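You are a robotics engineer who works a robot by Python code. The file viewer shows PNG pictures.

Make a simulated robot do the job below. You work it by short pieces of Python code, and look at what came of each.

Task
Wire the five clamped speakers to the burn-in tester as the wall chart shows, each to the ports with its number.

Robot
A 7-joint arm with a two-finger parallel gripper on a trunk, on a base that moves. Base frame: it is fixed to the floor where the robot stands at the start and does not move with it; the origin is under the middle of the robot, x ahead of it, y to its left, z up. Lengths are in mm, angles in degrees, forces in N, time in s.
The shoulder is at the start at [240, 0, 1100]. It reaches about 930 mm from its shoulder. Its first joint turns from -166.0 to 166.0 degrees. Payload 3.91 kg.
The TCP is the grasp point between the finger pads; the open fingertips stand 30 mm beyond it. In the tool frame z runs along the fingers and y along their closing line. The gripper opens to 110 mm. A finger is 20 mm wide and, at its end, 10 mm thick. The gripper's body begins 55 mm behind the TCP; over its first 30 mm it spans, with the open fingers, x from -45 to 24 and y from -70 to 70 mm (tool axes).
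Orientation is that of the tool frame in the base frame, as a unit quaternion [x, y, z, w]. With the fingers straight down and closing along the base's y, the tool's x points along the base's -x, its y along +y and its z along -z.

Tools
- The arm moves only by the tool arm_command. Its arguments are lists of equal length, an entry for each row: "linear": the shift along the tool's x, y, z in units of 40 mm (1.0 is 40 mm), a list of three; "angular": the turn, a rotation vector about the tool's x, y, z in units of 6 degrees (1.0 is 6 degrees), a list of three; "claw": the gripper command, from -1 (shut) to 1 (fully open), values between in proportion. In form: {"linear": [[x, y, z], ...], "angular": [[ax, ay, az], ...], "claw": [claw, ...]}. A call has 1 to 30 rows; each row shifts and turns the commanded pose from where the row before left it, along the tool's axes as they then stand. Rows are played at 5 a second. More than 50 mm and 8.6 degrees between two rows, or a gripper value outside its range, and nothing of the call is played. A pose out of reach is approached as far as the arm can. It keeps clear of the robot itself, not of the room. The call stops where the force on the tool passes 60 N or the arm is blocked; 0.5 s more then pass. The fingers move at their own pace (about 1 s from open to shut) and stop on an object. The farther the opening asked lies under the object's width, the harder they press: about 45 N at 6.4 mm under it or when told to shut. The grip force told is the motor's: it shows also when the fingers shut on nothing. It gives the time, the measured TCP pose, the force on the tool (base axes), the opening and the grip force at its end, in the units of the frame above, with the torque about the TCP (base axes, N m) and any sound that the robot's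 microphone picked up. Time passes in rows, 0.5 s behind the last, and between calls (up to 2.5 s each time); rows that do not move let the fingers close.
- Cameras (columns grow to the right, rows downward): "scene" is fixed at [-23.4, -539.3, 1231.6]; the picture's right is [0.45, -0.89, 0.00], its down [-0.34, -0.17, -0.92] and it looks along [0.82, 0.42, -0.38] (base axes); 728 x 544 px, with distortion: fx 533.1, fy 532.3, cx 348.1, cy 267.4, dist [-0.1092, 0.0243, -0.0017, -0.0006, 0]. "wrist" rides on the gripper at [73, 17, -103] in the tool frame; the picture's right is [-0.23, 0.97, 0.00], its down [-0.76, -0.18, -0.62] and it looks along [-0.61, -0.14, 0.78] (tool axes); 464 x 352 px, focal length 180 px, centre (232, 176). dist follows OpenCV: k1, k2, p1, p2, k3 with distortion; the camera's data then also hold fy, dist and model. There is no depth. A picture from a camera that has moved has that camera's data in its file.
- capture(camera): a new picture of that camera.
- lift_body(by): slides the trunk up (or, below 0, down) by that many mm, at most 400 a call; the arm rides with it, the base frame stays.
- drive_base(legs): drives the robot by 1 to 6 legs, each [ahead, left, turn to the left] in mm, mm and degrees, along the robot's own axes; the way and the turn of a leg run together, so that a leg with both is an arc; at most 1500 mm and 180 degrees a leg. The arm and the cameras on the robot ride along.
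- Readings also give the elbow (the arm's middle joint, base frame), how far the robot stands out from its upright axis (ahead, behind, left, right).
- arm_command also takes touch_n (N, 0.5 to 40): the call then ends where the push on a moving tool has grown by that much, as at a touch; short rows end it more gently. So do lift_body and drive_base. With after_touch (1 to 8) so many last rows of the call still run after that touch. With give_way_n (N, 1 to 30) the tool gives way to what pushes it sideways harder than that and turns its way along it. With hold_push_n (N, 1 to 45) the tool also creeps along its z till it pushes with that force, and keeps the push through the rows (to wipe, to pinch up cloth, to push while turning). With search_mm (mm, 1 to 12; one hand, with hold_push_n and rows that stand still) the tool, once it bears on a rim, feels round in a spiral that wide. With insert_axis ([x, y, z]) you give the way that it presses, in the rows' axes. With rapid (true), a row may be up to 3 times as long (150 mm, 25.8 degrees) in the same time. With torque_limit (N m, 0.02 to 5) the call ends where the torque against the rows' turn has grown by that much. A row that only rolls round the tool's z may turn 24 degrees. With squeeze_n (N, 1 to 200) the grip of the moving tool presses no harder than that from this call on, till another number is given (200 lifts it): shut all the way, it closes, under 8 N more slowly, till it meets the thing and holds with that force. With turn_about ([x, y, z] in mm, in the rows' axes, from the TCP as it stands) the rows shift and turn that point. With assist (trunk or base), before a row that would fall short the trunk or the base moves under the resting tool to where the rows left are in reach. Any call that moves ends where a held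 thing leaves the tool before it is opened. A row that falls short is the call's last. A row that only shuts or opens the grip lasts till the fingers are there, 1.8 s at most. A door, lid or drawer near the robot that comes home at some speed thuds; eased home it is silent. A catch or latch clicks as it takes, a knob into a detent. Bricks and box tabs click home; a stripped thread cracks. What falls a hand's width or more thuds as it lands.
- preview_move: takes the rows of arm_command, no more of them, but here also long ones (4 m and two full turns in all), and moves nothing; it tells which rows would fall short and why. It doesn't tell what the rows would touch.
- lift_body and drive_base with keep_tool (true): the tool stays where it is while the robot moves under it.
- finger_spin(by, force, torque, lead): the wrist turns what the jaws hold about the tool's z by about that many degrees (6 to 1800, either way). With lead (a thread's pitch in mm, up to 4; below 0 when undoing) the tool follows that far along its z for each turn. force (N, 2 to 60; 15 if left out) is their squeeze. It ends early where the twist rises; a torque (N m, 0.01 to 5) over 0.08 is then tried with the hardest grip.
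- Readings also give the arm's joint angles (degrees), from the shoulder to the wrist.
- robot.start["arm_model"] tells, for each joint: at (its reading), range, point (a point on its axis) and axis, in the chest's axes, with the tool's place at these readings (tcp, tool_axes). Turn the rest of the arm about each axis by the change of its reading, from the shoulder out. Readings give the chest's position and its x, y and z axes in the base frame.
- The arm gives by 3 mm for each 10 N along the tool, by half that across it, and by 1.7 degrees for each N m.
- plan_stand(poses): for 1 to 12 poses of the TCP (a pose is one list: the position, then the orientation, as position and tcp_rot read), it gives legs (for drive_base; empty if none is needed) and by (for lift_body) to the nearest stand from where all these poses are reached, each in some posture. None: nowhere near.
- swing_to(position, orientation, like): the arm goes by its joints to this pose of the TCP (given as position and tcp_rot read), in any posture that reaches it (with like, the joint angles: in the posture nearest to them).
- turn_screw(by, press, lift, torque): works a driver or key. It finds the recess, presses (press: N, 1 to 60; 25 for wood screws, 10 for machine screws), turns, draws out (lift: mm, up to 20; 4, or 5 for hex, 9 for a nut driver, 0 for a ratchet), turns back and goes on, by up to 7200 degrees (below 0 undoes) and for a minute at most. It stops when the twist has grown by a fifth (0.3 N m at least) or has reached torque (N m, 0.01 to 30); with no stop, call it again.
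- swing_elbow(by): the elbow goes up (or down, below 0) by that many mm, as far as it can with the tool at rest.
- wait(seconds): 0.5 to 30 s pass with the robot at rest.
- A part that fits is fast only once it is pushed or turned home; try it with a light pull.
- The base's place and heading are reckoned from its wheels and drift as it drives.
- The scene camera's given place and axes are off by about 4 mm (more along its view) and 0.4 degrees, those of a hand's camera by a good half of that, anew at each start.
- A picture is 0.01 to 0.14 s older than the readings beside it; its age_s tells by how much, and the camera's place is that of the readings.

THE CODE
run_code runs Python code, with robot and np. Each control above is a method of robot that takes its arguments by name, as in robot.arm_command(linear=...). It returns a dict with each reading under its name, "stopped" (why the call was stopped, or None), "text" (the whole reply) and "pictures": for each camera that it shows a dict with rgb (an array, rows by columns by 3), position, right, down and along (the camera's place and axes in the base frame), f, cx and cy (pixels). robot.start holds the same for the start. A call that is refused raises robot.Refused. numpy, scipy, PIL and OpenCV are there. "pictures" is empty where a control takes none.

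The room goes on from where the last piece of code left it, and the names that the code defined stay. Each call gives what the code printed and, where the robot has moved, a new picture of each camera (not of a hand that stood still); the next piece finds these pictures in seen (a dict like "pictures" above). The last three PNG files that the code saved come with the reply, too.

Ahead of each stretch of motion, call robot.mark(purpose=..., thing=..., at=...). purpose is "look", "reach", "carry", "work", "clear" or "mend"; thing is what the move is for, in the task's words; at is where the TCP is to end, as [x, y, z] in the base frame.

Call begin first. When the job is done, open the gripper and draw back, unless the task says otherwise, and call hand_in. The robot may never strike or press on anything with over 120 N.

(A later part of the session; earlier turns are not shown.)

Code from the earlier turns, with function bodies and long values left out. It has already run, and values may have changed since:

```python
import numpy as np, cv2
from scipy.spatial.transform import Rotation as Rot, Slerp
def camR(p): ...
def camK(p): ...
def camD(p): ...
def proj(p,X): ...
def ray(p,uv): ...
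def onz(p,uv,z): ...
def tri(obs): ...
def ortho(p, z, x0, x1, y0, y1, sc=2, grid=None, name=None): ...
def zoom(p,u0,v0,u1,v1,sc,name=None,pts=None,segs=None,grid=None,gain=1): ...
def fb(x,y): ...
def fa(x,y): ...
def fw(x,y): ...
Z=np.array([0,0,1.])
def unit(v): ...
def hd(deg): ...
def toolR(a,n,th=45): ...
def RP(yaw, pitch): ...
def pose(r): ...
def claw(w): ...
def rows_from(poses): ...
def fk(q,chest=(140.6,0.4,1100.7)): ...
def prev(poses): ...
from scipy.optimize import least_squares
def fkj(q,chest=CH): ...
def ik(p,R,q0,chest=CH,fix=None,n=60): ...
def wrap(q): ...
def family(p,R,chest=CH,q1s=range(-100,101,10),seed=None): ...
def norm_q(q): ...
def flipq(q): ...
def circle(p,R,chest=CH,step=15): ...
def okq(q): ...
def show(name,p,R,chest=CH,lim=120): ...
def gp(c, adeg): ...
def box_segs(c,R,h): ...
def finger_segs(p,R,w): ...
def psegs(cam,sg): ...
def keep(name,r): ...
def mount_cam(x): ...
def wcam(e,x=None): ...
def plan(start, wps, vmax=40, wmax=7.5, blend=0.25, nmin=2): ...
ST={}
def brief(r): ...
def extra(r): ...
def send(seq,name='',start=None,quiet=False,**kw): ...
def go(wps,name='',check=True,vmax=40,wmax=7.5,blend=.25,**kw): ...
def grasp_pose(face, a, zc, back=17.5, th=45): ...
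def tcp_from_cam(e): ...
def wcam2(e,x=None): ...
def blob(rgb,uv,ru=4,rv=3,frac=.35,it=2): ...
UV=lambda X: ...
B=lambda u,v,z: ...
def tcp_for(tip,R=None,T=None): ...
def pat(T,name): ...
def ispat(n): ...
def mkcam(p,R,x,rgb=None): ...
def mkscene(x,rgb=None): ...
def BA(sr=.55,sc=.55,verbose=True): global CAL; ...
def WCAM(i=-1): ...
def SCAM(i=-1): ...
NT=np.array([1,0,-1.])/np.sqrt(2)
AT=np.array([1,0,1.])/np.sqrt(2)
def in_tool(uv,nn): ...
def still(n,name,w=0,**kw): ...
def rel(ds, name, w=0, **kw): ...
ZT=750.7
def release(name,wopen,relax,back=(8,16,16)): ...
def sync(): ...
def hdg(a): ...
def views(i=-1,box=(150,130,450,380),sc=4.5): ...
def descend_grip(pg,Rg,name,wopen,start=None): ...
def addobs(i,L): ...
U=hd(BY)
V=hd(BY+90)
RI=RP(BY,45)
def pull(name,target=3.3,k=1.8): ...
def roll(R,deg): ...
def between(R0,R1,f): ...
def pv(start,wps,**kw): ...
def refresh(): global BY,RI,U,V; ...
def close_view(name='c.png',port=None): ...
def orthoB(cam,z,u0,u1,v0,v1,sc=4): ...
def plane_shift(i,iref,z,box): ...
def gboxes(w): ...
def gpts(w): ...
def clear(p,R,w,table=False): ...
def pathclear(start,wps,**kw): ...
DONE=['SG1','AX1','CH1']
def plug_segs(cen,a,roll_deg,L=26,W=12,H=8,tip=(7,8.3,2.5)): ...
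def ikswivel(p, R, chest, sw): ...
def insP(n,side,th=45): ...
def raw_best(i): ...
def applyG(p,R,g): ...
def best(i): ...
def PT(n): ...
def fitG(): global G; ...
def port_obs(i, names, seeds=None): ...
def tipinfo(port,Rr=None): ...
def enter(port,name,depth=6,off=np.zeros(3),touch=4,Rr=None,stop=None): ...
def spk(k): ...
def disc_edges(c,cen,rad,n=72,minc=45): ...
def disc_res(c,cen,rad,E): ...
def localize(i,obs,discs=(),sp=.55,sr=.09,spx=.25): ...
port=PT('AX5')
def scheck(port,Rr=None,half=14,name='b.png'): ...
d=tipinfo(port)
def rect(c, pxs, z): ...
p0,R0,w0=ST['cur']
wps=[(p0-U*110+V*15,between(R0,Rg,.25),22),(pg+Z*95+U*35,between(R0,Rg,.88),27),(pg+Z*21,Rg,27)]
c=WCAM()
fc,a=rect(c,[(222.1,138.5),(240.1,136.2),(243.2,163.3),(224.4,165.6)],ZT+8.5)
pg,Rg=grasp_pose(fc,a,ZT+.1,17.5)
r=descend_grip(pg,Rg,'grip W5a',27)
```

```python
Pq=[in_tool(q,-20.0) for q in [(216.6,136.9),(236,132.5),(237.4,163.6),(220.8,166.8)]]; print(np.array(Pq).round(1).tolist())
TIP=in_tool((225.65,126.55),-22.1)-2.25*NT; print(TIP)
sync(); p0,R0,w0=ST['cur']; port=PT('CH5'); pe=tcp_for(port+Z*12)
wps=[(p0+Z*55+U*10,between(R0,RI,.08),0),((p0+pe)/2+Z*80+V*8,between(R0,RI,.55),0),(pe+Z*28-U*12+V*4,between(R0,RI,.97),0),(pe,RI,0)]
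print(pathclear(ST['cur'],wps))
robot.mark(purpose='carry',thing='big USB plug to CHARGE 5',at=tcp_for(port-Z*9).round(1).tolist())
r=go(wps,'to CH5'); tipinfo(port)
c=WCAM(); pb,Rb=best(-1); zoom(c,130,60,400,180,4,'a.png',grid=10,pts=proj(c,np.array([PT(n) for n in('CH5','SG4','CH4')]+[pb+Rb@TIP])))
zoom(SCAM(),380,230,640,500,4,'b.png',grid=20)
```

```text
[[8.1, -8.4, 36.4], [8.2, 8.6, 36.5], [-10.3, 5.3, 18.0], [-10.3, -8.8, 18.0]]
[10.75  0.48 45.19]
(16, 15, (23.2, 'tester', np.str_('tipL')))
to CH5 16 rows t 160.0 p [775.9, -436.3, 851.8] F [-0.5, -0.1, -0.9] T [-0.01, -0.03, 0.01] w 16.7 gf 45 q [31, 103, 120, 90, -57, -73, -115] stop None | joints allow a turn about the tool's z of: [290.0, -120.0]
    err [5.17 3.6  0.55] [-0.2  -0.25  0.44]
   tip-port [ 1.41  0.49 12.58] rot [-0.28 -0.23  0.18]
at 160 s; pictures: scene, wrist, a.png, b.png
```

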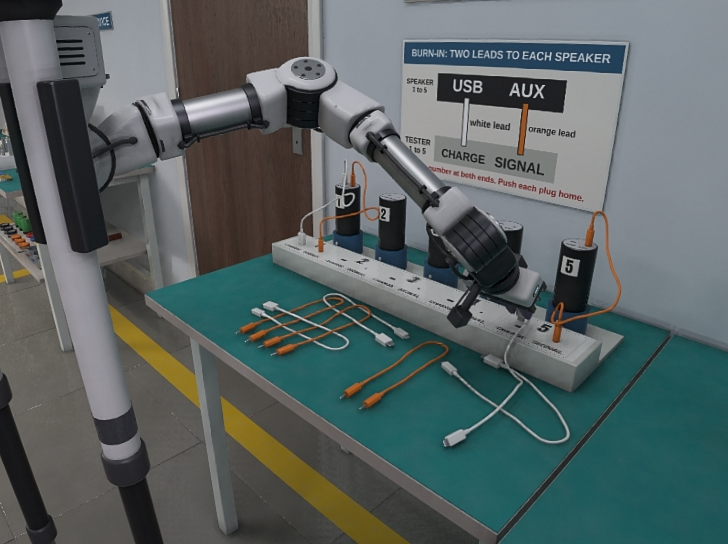

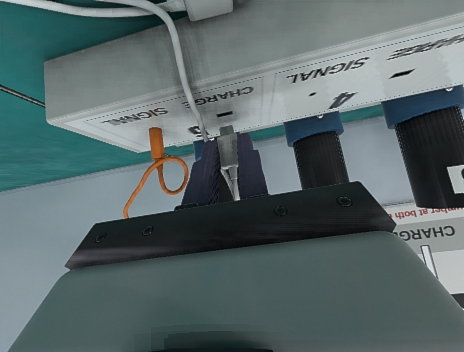

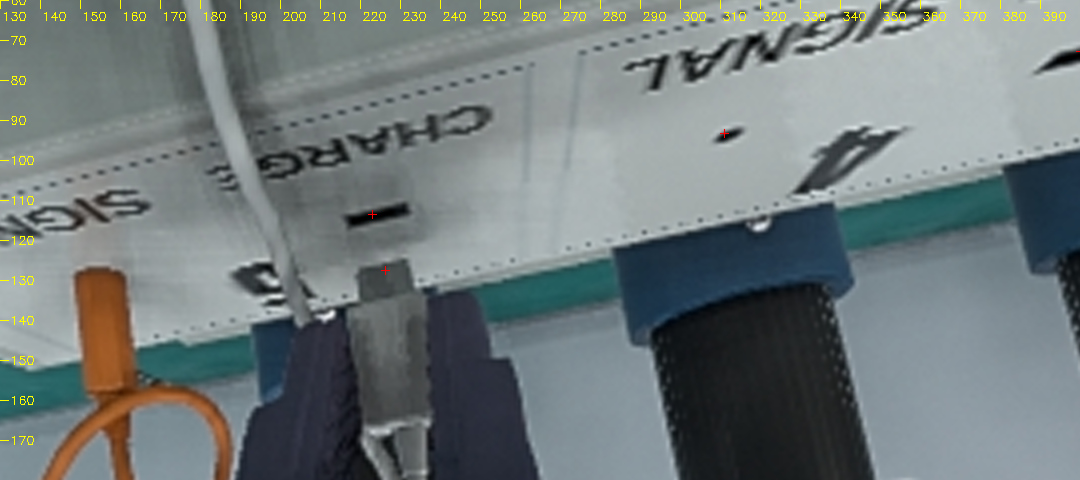

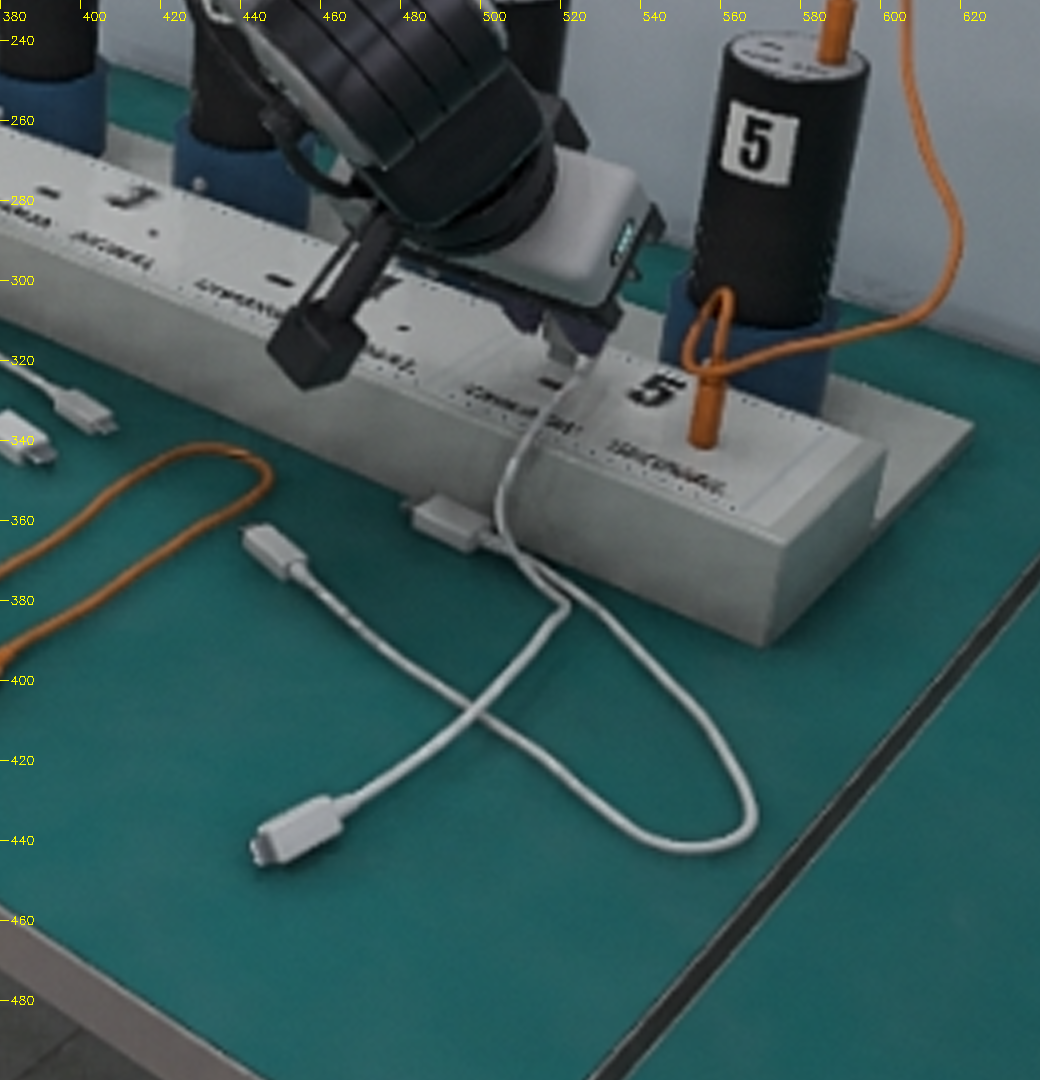

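```python
obs=port_obs(-1,['CH5','SG4','CH4'],[(224.2,113.6),(311.8,93.7),None]); print(obs)
localize(-1,obs); tipinfo(port); scheck(port)
c=WCAM(); zoom(c,205,105,250,145,20,'a.png',grid=5,pts=[proj(c,port),proj(c,best(-1)[0]+best(-1)[1]@(TIP+2.25*NT))])
```

```text
[('CH5', array([224.01, 113.82])), ('SG4', array([311.96,  93.85])), ('CH4', array([401.44,  73.39]))]
   loc [ 0.04 -0.64 -0.64] [-0.05  0.02 -0.01] CH5(-0.1,0.1) SG4(0.1,-0.1) CH4(-0.1,-0.0) {} cost 1.6
   tip-port [ 1.44 -0.2  11.93] rot [-0.33 -0.2   0.17]
   scene tip [520.09 319.79] port [518.63 326.33] per U,V,Z [[0.29, -0.21], [-0.54, -0.2], [0.08, -0.53]]
at 160 s; pictures: b.png, a.png
```

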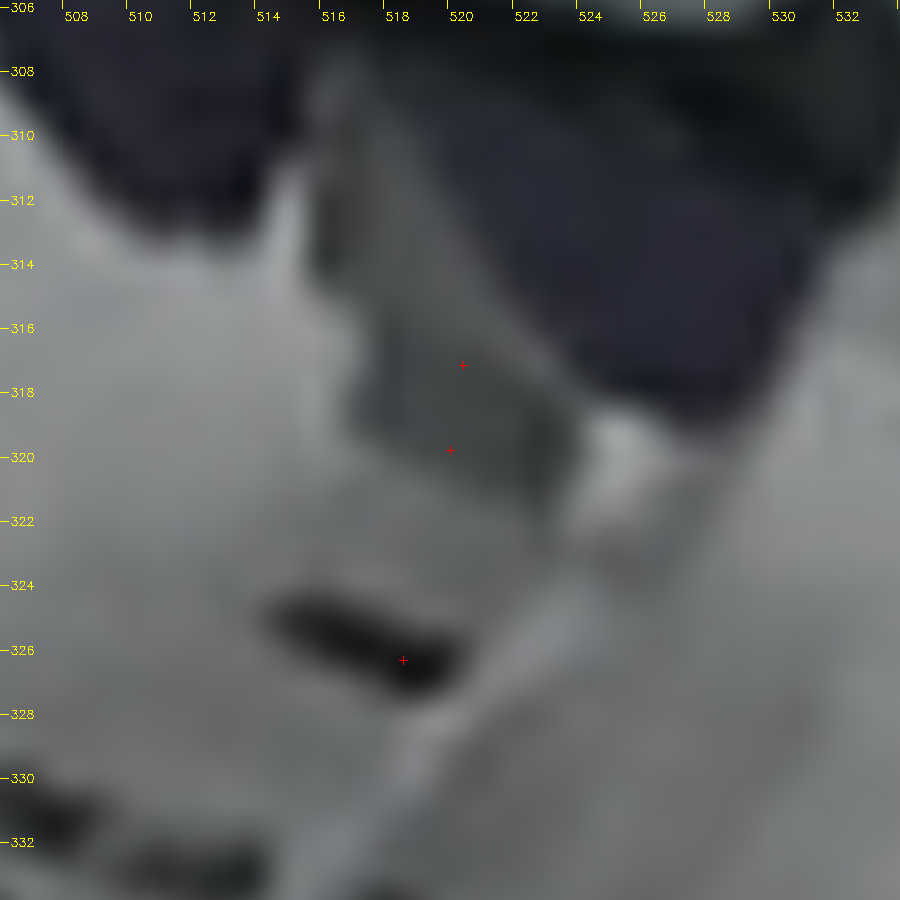

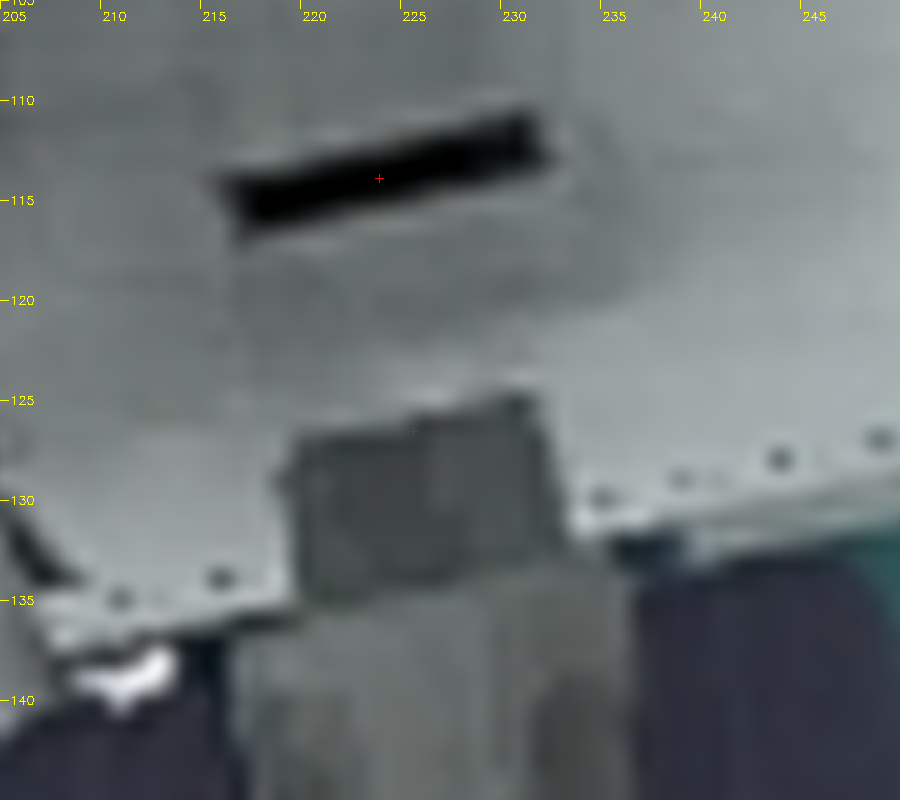

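```python
TIP=in_tool((225.55,125.9),-22.1)-2.25*NT
robot.mark(purpose='work',thing='big USB plug into CHARGE 5',at=tcp_for(port-Z*9).round(1).tolist())
d=enter(port,'enter CH5',6.5)
if d[2]<-2.2:
    r=still(7,'push CH5',hold_push_n=18,insert_axis=AT.tolist()); d=tipinfo(port)
close_view('a.png',port)
```

```text
enter CH5 10 rows t 162.6 p [773.5, -436.6, 837.3] F [-0.6, 0.1, 0.4] T [-0.04, -0.04, -0.05] w 16.7 gf 45 q [31, 102, 120, 90, -56, -73, -115] stop stopped in row 10: the force on the tool changed by as much as was asked; the commanded pose now lies on the row's line, as far along as the tool got | joints allow a turn about the tool's z of: [290.0, -120.0] | stopped in row 10: the force on the tool changed by as much as was asked; the commanded pose now lies on the row's line, as far along as the tool got
    err [2.78 3.3  3.46] [ 0.19 -0.06  0.47]
   tip-port [-1.11  0.14 -2.02] rot [ 0.08 -0.01  0.14]
at 163 s; pictures: scene, wrist, a.png
```

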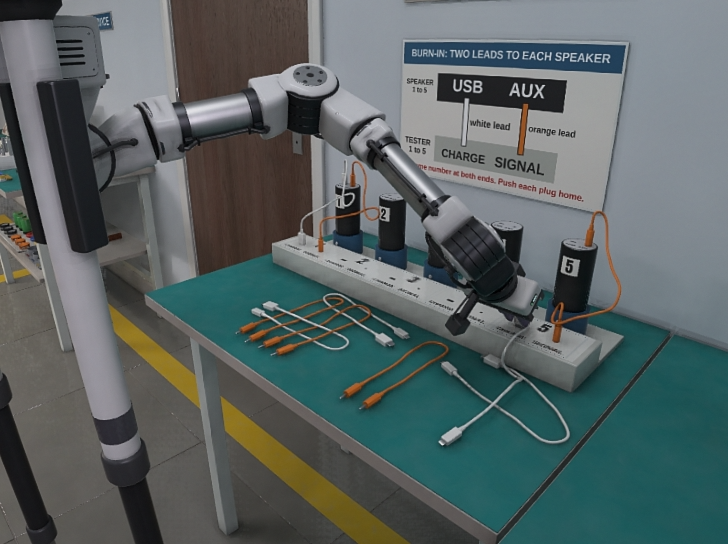

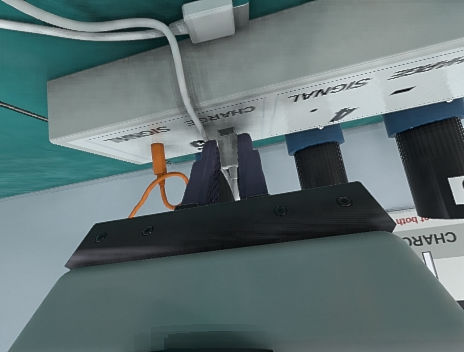

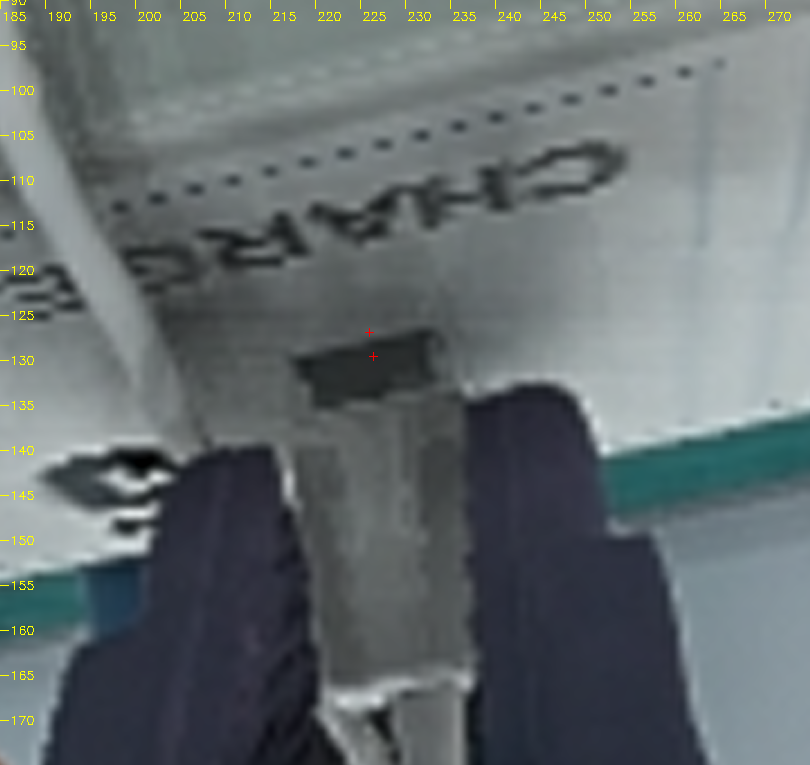

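```python
r=still(7,'push CH5',hold_push_n=18,insert_axis=AT.tolist()); d=tipinfo(port)
if 'snap' in r['text'] and d[2]<-7:
    r=pull('pull CH5',target=4.5,k=1.7); tipinfo(port)
close_view('a.png',port)
```

```text
push CH5 t 164.3 p [774.4, -435.6, 830.0] F [-0.7, 3.7, 18.5] T [-0.06, -0.33, 0.09] w 16.7 gf 46 q [32, 101, 121, 89, -55, -74, -116] stop None | mean force: [0.08, 1.73, 11.28] | joints allow a turn about the tool's z of: [290.0, -120.0] | heard: snap
   tip-port [-0.26  0.61 -8.69] rot [-0.32 -0.92  0.34]
pull CH5 t 165.4 p [774.9, -436.6, 830.9] F [4.6, -2.9, -8.3] T [-0.09, 0.05, -0.04] w 16.7 gf 45 q [31, 101, 120, 89, -56, -73, -114] stop None | mean force: [3.4, -3.28, -7.44] | joints allow a turn about the tool's z of: [290.0, -120.0]
   tip-port [-0.45 -0.08 -8.17] rot [ 0.19  0.45 -0.09]
at 165 s; pictures: scene, wrist, a.png
```

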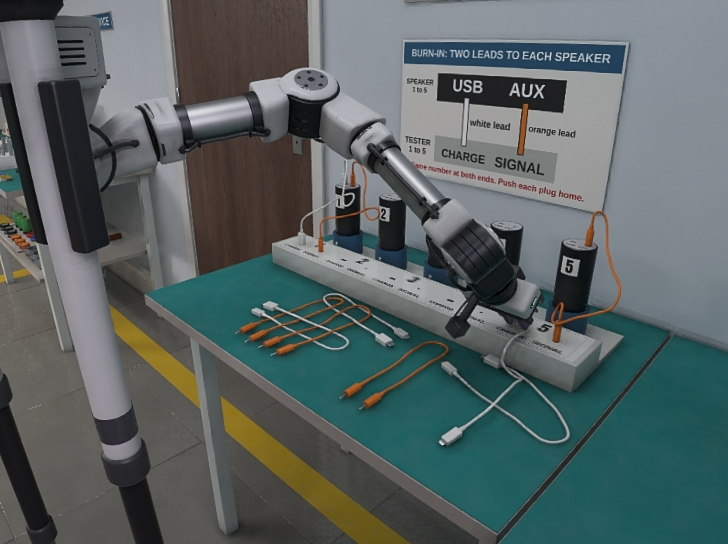

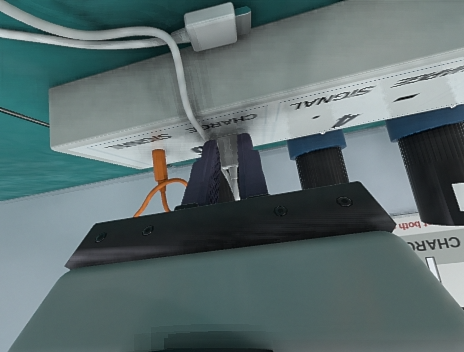

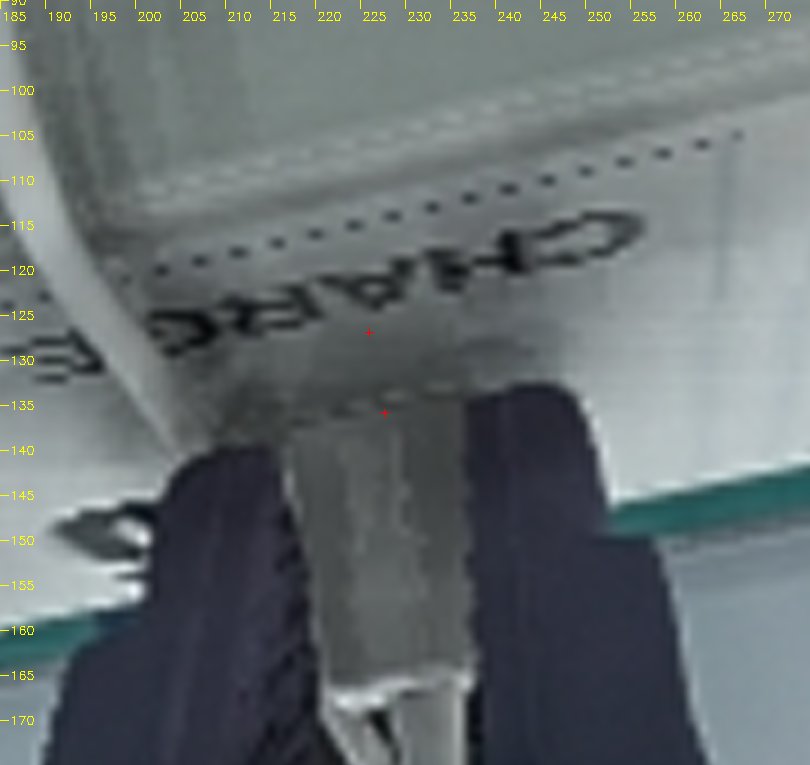

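```python
r=release('big USB plug in CHARGE 5',24,3.6,back=(8,18,22)); DONE.append('CH5')
zoom(SCAM(),420,405,490,465,15,'c.png',grid=5); zoom(WCAM(),0,0,464,220,3,'a.png',grid=20); zoom(SCAM(),400,280,620,480,5.5,'b.png',grid=20)
```

```text
release t 167.3 p [743.2, -426.4, 866.3] F [-1.2, 0.5, 0.3] T [0.05, -0.01, -0.03] w 23.8 gf 0 q [30, 104, 117, 96, -58, -77, -117] stop None | joints allow a turn about the tool's z of: [290.0, -120.0]
at 167 s; pictures: scene, wrist, c.png, a.png, b.png
```

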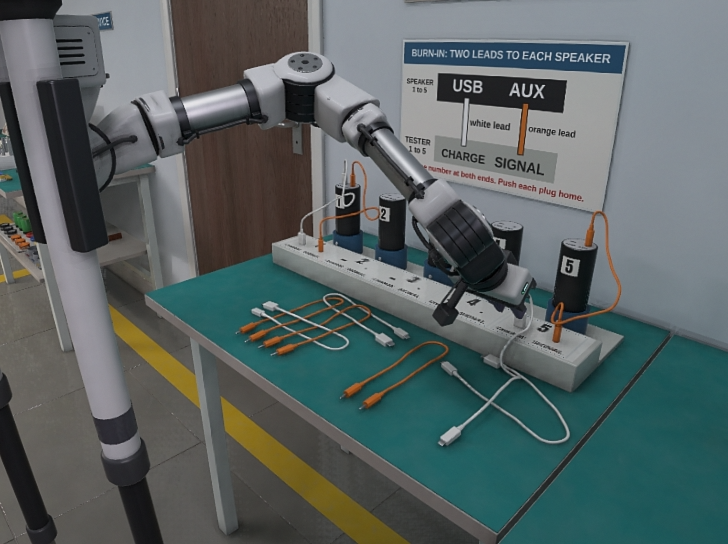

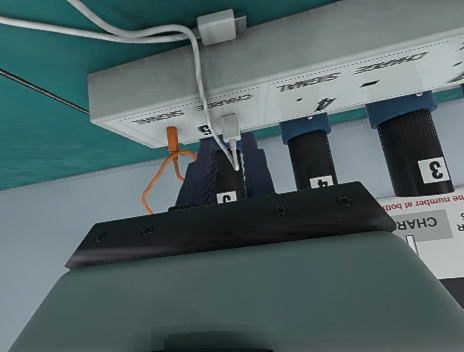

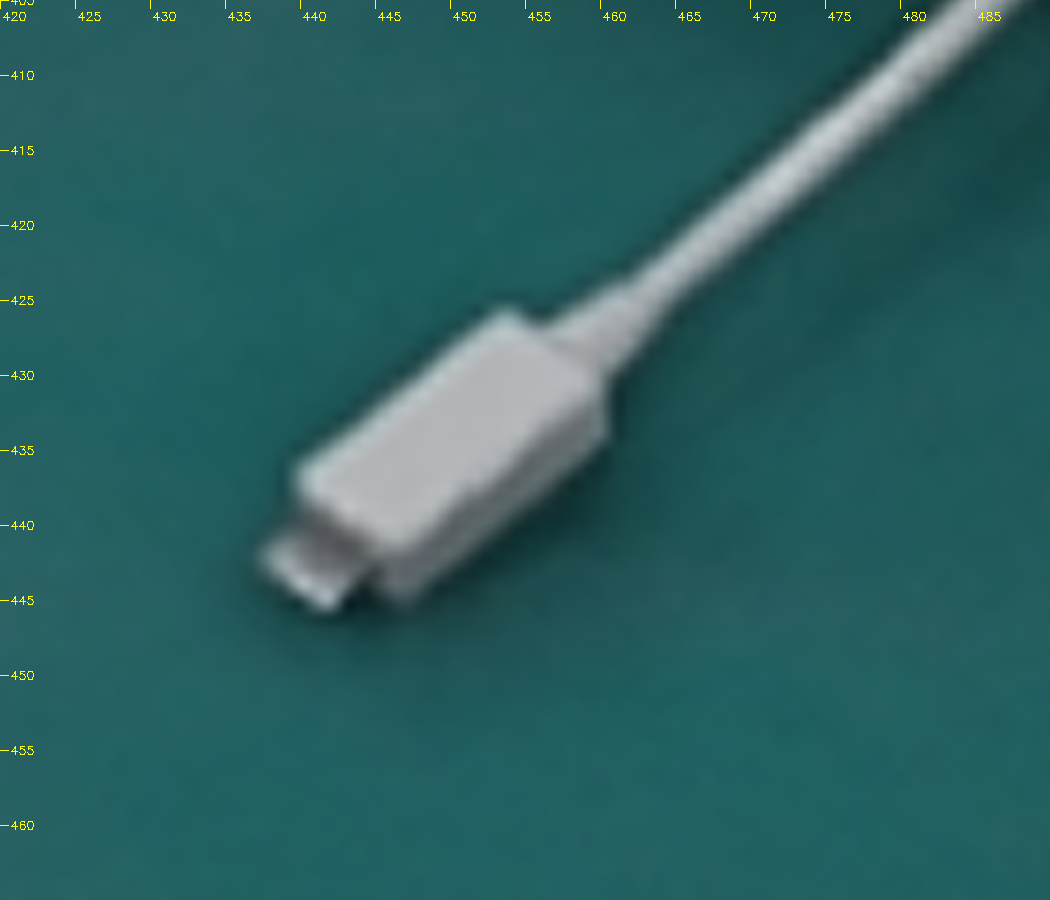

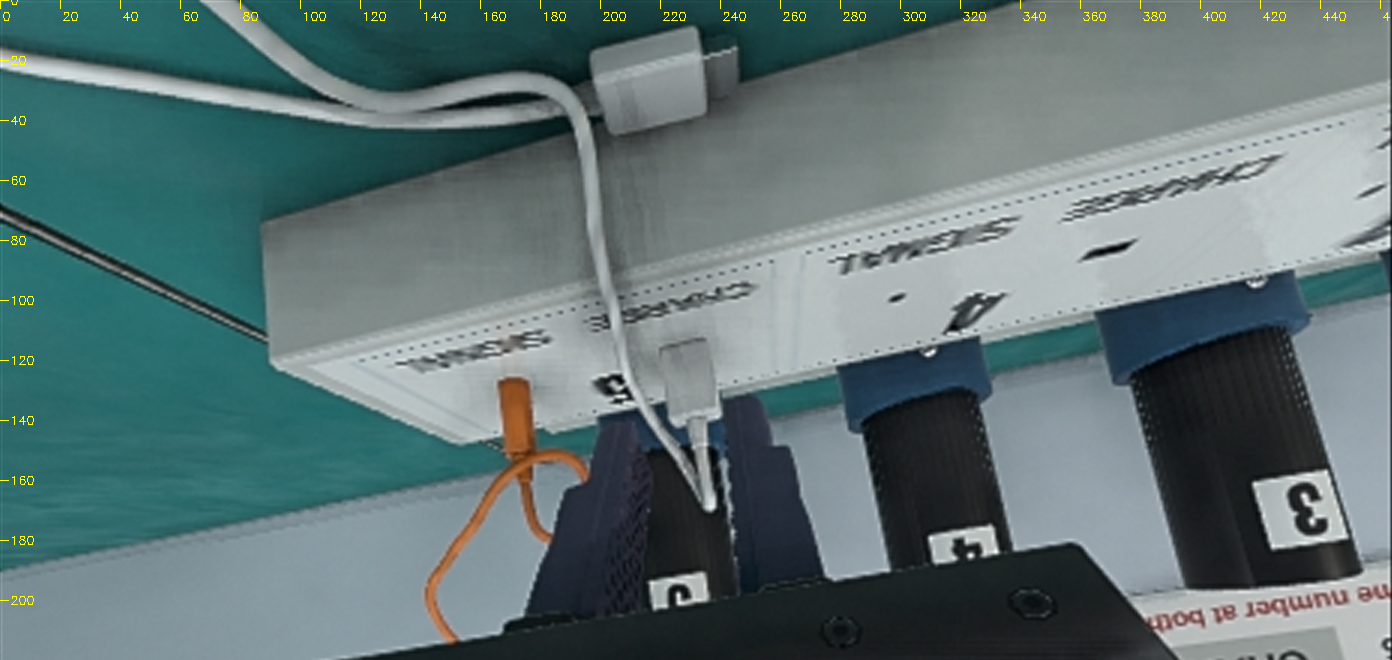

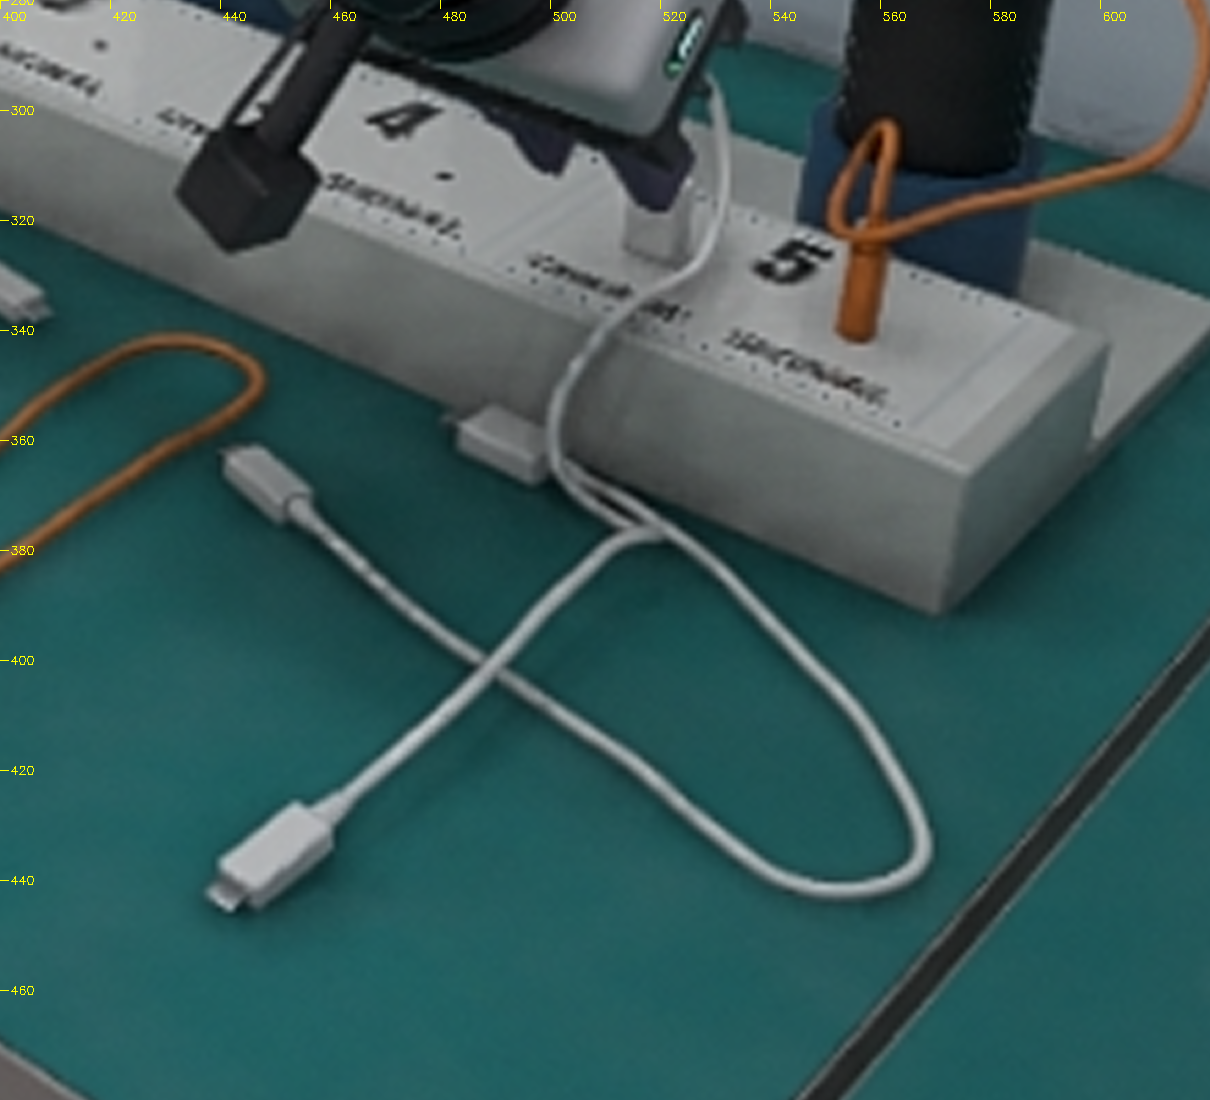

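```python
SC=[(439.6,436.8),(446.6,442),(460.3,430.3),(453.7,425.4)]
fc,a=rect(SCAM(),SC,ZT+9)
pg,Rg=grasp_pose(fc,a,ZT+.1,17.7)
sync(); p0,R0,w0=ST['cur']
wps=[(p0-U*45+Z*35,between(R0,Rg,.12),24),(pg+Z*85+U*30,between(R0,Rg,.85),24),(pg+Z*21,Rg,24)]
print(pathclear(ST['cur'],wps))
robot.mark(purpose='reach',thing='white lead for speaker 5, small USB plug',at=pg.round(1).tolist())
r=go(wps,'to W5c')
c=WCAM(); zoom(c,195,115,265,185,13,'a.png',grid=5,pts=proj(c,np.array([fc,fc-a*26]))); zoom(SCAM(),420,405,490,465,15,'c.png',grid=5)
```

```text
rect face [ 517.2  -405.55  759.7 ] hdg 161.9 len 31.8 wid 12.8 12.5
(15, 0, (42.6, 'CH5', np.str_('tipR')))
to W5c 15 rows t 170.7 p [553.4, -412.1, 799.1] F [-0.7, -0.5, 0.4] T [-0.01, -0.02, 0.0] w 23.8 gf 0 q [34, 75, 92, 63, -122, -91, -78] stop None | joints allow a turn about the tool's z of: [250.0, -110.0]
    err [ 3.19  4.26 -0.98] [ 0.4  -0.04  0.16]
at 171 s; pictures: scene, wrist, a.png, c.png
```

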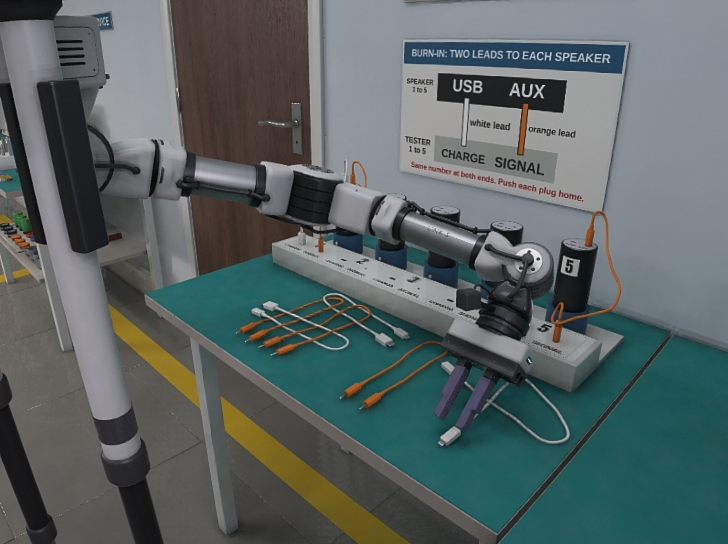

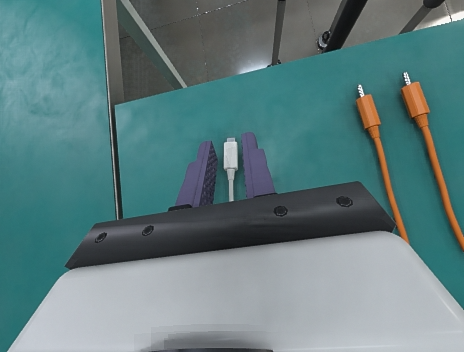

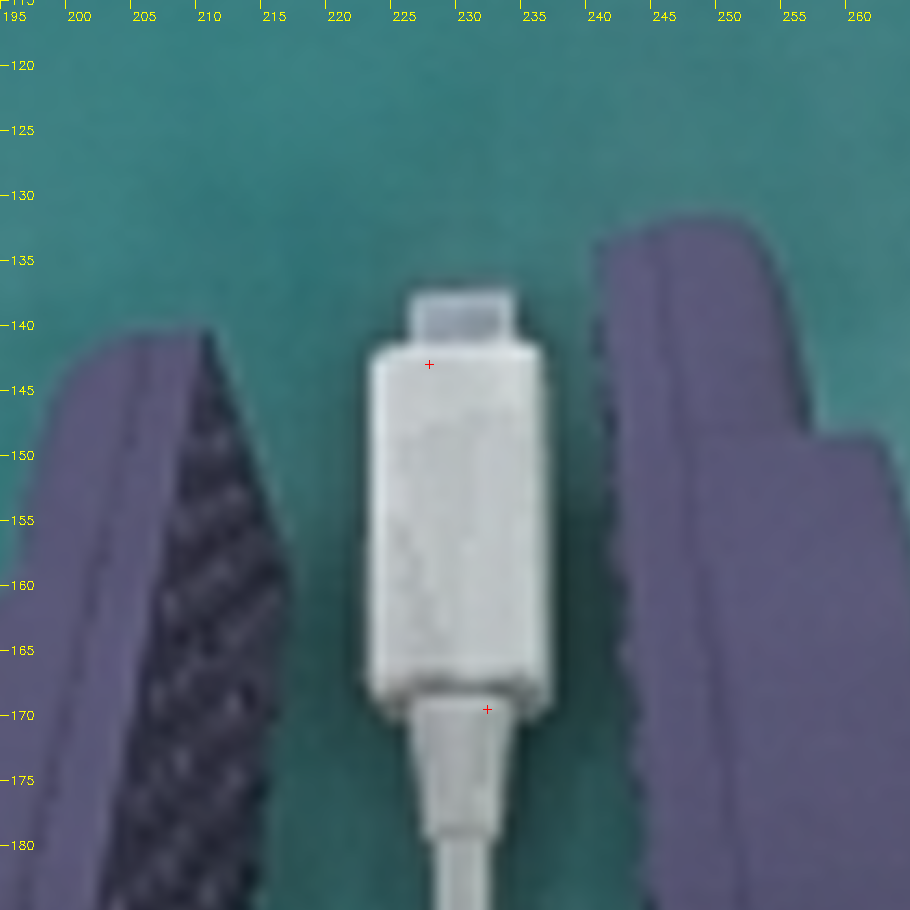

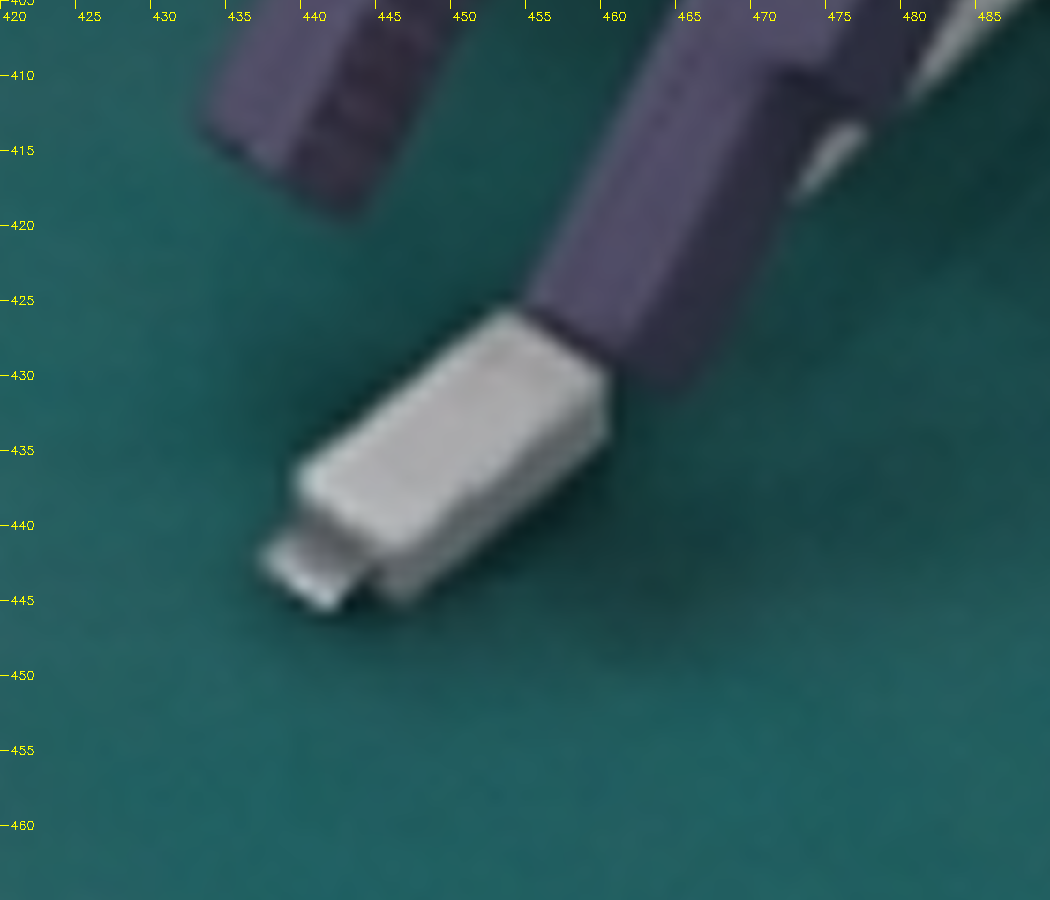

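```python
def fitplug(obs,dims,x0,touch=True):
    # obs: (cam, point in plug frame [along a, to the left of a, up], px); x0: face centre, heading
    L,W,H=dims
    def mk(x): return x[:3],Rot.from_euler('ZYX',x[3:6],degrees=True).as_matrix()
    cor=np.array([[s,t*W/2,u*H/2] for s in(0,-L) for t in(-1,1) for u in(-1,1)])
    def f(x):
        p,R=mk(x); out=[(proj(c,p+R@np.array(P,float))-np.array(q)+(x[6:8] if 'dist' in c and c['rgb'].shape[1]>500 else 0))/.4 for c,P,q in obs]
        out.append(x[6:8]/.6)
        if touch: out.append([((cor@R.T+p)[:,2].min()-ZT)/.4])
        return np.concatenate(out)
    o=least_squares(f,np.r_[x0,np.zeros(8-len(x0))],loss='soft_l1'); p,R=mk(o.x)
    print('   plug face',p,'hdg %.1f pitch(tip down) %.1f roll %.1f'%tuple(o.x[3:6]),'sd',np.sqrt(np.diag(np.linalg.inv(o.jac.T@o.jac)))[:6],'cost %.1f'%o.cost); print('   res',(o.fun*.4).round(1))
    return p,R
s=SCAM(); c=WCAM()
# heading ~160: 'left of a' is the robot's right
top=[(0,-6,4),(0,6,4),(-26,6,4),(-26,-6,4)]
ob=[(s,P,q) for P,q in zip(top,[(440.0,436.8),(446.5,441.8),(460.1,430.3),(453.7,425.8)])]+[(s,(0,6,-4),(447,445.5)),(s,(-26,6,-4),(460.4,434.2))]
ob+=[(c,P,q) for P,q in zip(top,[(236.6,141.3),(223.5,141.7),(223.3,167.4),(237.2,167.2)])]+[(c,(6.6,-4.15,1.25),(234.5,137.4)),(c,(6.6,4.15,1.25),(226.5,137.5))]
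pp,Rp=fitplug(ob,(26,12,8),[517,-405,ZT+4,158])
```

```text
plug face [ 520.32 -404.67  754.74] hdg 153.9 pitch(tip down) 12.0 roll 1.9 sd [0.26 0.23 0.44 0.66 1.08 2.51] cost 5.1
   res [-0.1  0.  -0.  -0.4 -0.  -0.1 -0.3 -0.   0.   0.1  0.2  0.1 -0.3  0.2  0.4  0.5  0.1  0.1 -0.8 -0.2  0.2 -0.4 -0.2 -0.   0.4  0.4 -0.1]
at 171 s; pictures: none, as the robot has not moved
```

```python
def grasp_plug(face,a,back,below,n=Z):
    R=toolR(a,n,45); nn=R@NT; cn=face-a*back-nn*below
    return cn-R@np.array([-10,0,30.]),R
a=Rp[:,0]; pg,Rg=grasp_plug(pp,a,17.7,5.3); pb,Rb=best(-1); print(pg-pb,(pg+Rg@np.array([-10,0,30]))[2]-ZT)
def descend2(pg,Rg,name,wopen,w0=None):
    pb,Rb=best(-1); st=(pb,Rb,w0 or wopen); cn=np.array([-10,0,30.]); c0=pb+Rb@cn; c1=pg+Rg@cn; h=c0[2]-c1[2]; seq=[]
    for k,m in((.78,.55),(.5,.15),(.24,0),(.07,0),(0,0)):
        R=between(Rb,Rg,1-m); seq.append((c1+Z*h*k+(c0-c1-Z*h)*m-R@cn,R,wopen))
    r=send(seq+[(pg,Rg,0)]*2,name,start=st); pb,Rb=best(-1); print('corner z',(pb+Rb@cn)[2]-ZT); return r
r=descend2(pg,Rg,'grip W5c',24)
close_view('a.png'); zoom(SCAM(),420,405,490,465,15,'c.png',grid=5)
pb,Rb=best(-1); Tt=Rb.T@(pp+a*6.6-pb); print(Tt,Tt@NT,Tt@AT)
```

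```text
[ -5.6   -2.03 -16.05] 2.5504917724963434
grip W5c 7 rows t 172.8 p [547.7, -413.3, 784.7] F [-0.1, 0.2, -0.5] T [0.0, 0.02, 0.0] w 11.6 gf 45 q [36, 78, 96, 68, -114, -87, -76] stop None | mean force: [-0.23, 0.17, -0.04] | joints allow a turn about the tool's z of: [250.0, -100.0]
    err [3.72 2.95 0.84] [0.   0.31 0.18]
corner z 3.514768959458479
[ 9.36 -0.54 43.67] -24.25467263032416 37.498125683542945
at 173 s; pictures: scene, wrist, a.png, c.png
```

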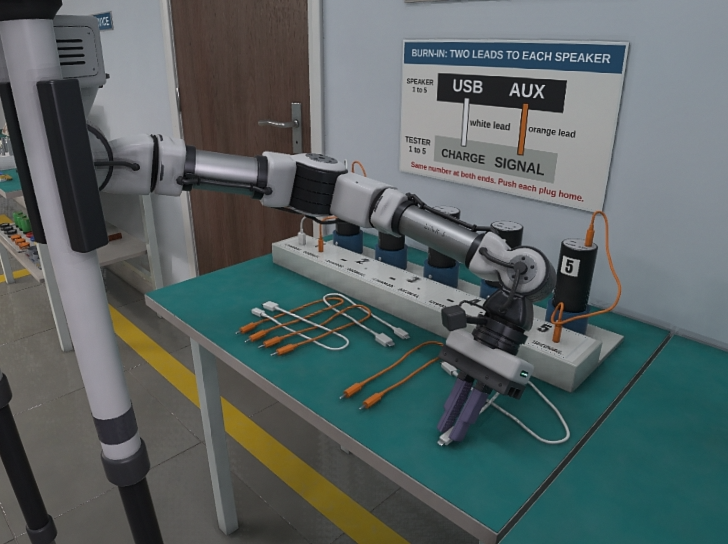

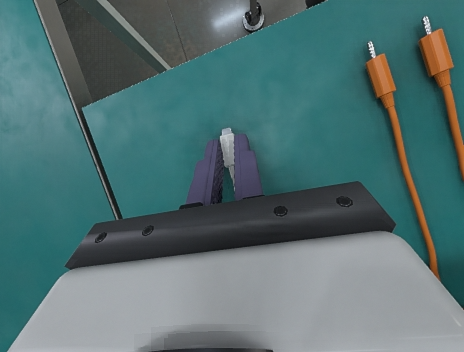

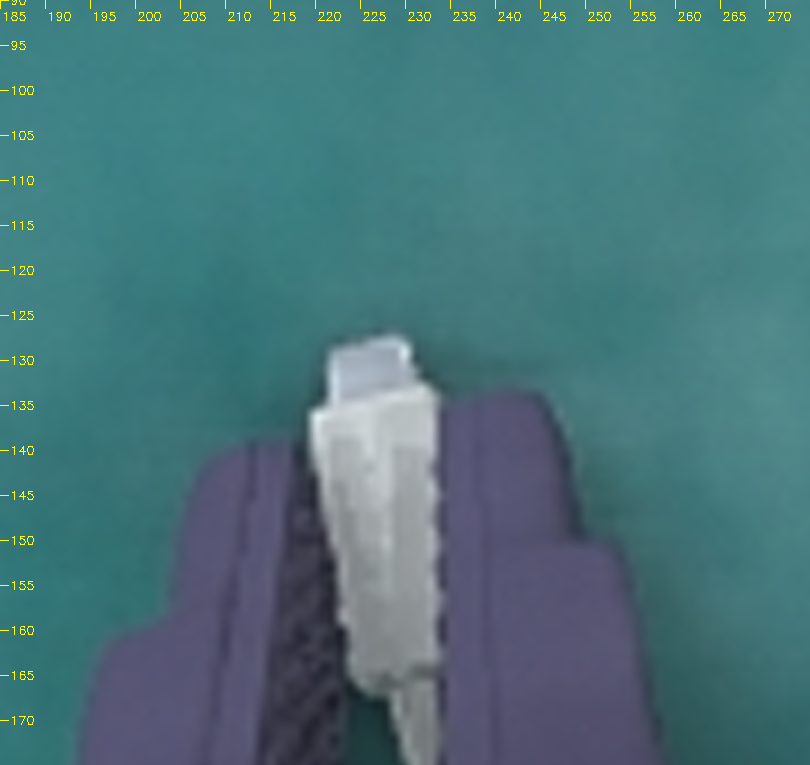

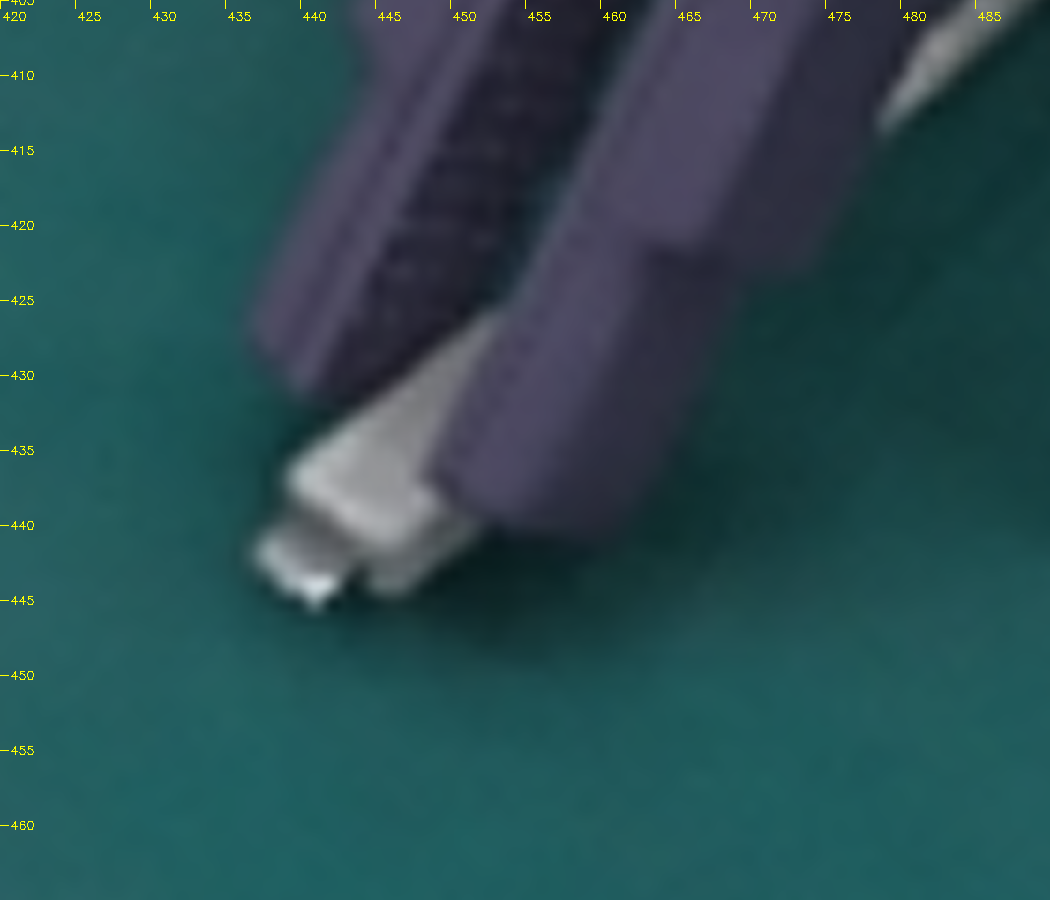

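```python
TIP=in_tool((225.8,127.9),-22.75)-1.25*NT; print(TIP)
sync(); p0,R0,w0=ST['cur']; port=PT('UC5'); pe=tcp_for(port+Z*11)
wps=[(p0+Z*60+U*8,between(R0,RI,.06),0),(B(800,-200,960),between(R0,RI,.55),0),(pe+Z*26-U*34,between(R0,RI,.97),0),(pe,RI,0)]
print(pathclear(ST['cur'],wps), clear(tcp_for(port-Z*6.6),RI,17))
robot.mark(purpose='carry',thing='small USB plug to speaker 5',at=tcp_for(port-Z*6.6).round(1).tolist())
r=go(wps,'to UC5'); tipinfo(port)
c=WCAM(); pb,Rb=best(-1); zoom(c,165,80,275,170,10,'a.png',grid=5,pts=proj(c,np.array([PT('AX5'),PT('UC5'),pb+Rb@TIP])))
scheck(port,half=20)
```

```text
[10.33  0.33 44.27]
(15, 13, (5.1, 'AX5', np.str_('tipL'))) (2.6, 'AX5', np.str_('tipL'))
to UC5 15 rows t 176.1 p [884.7, -495.1, 974.0] F [-0.5, 0.6, 0.5] T [-0.01, -0.01, -0.02] w 11.6 gf 45 q [32, 105, 111, 64, -67, -70, -86] stop None | joints allow a turn about the tool's z of: [260.0, -90.0]
    err [ 4.62  2.51 -0.4 ] [ 0.05 -0.29  0.42]
   tip-port [ 0.36 -0.98 10.9 ] rot [-0.06 -0.22  0.1 ]
   scene tip [574.26 235.48] port [572.63 241.38] per U,V,Z [[0.24, -0.14], [-0.56, -0.14], [0.09, -0.55]]
at 176 s; pictures: scene, wrist, a.png, b.png
```

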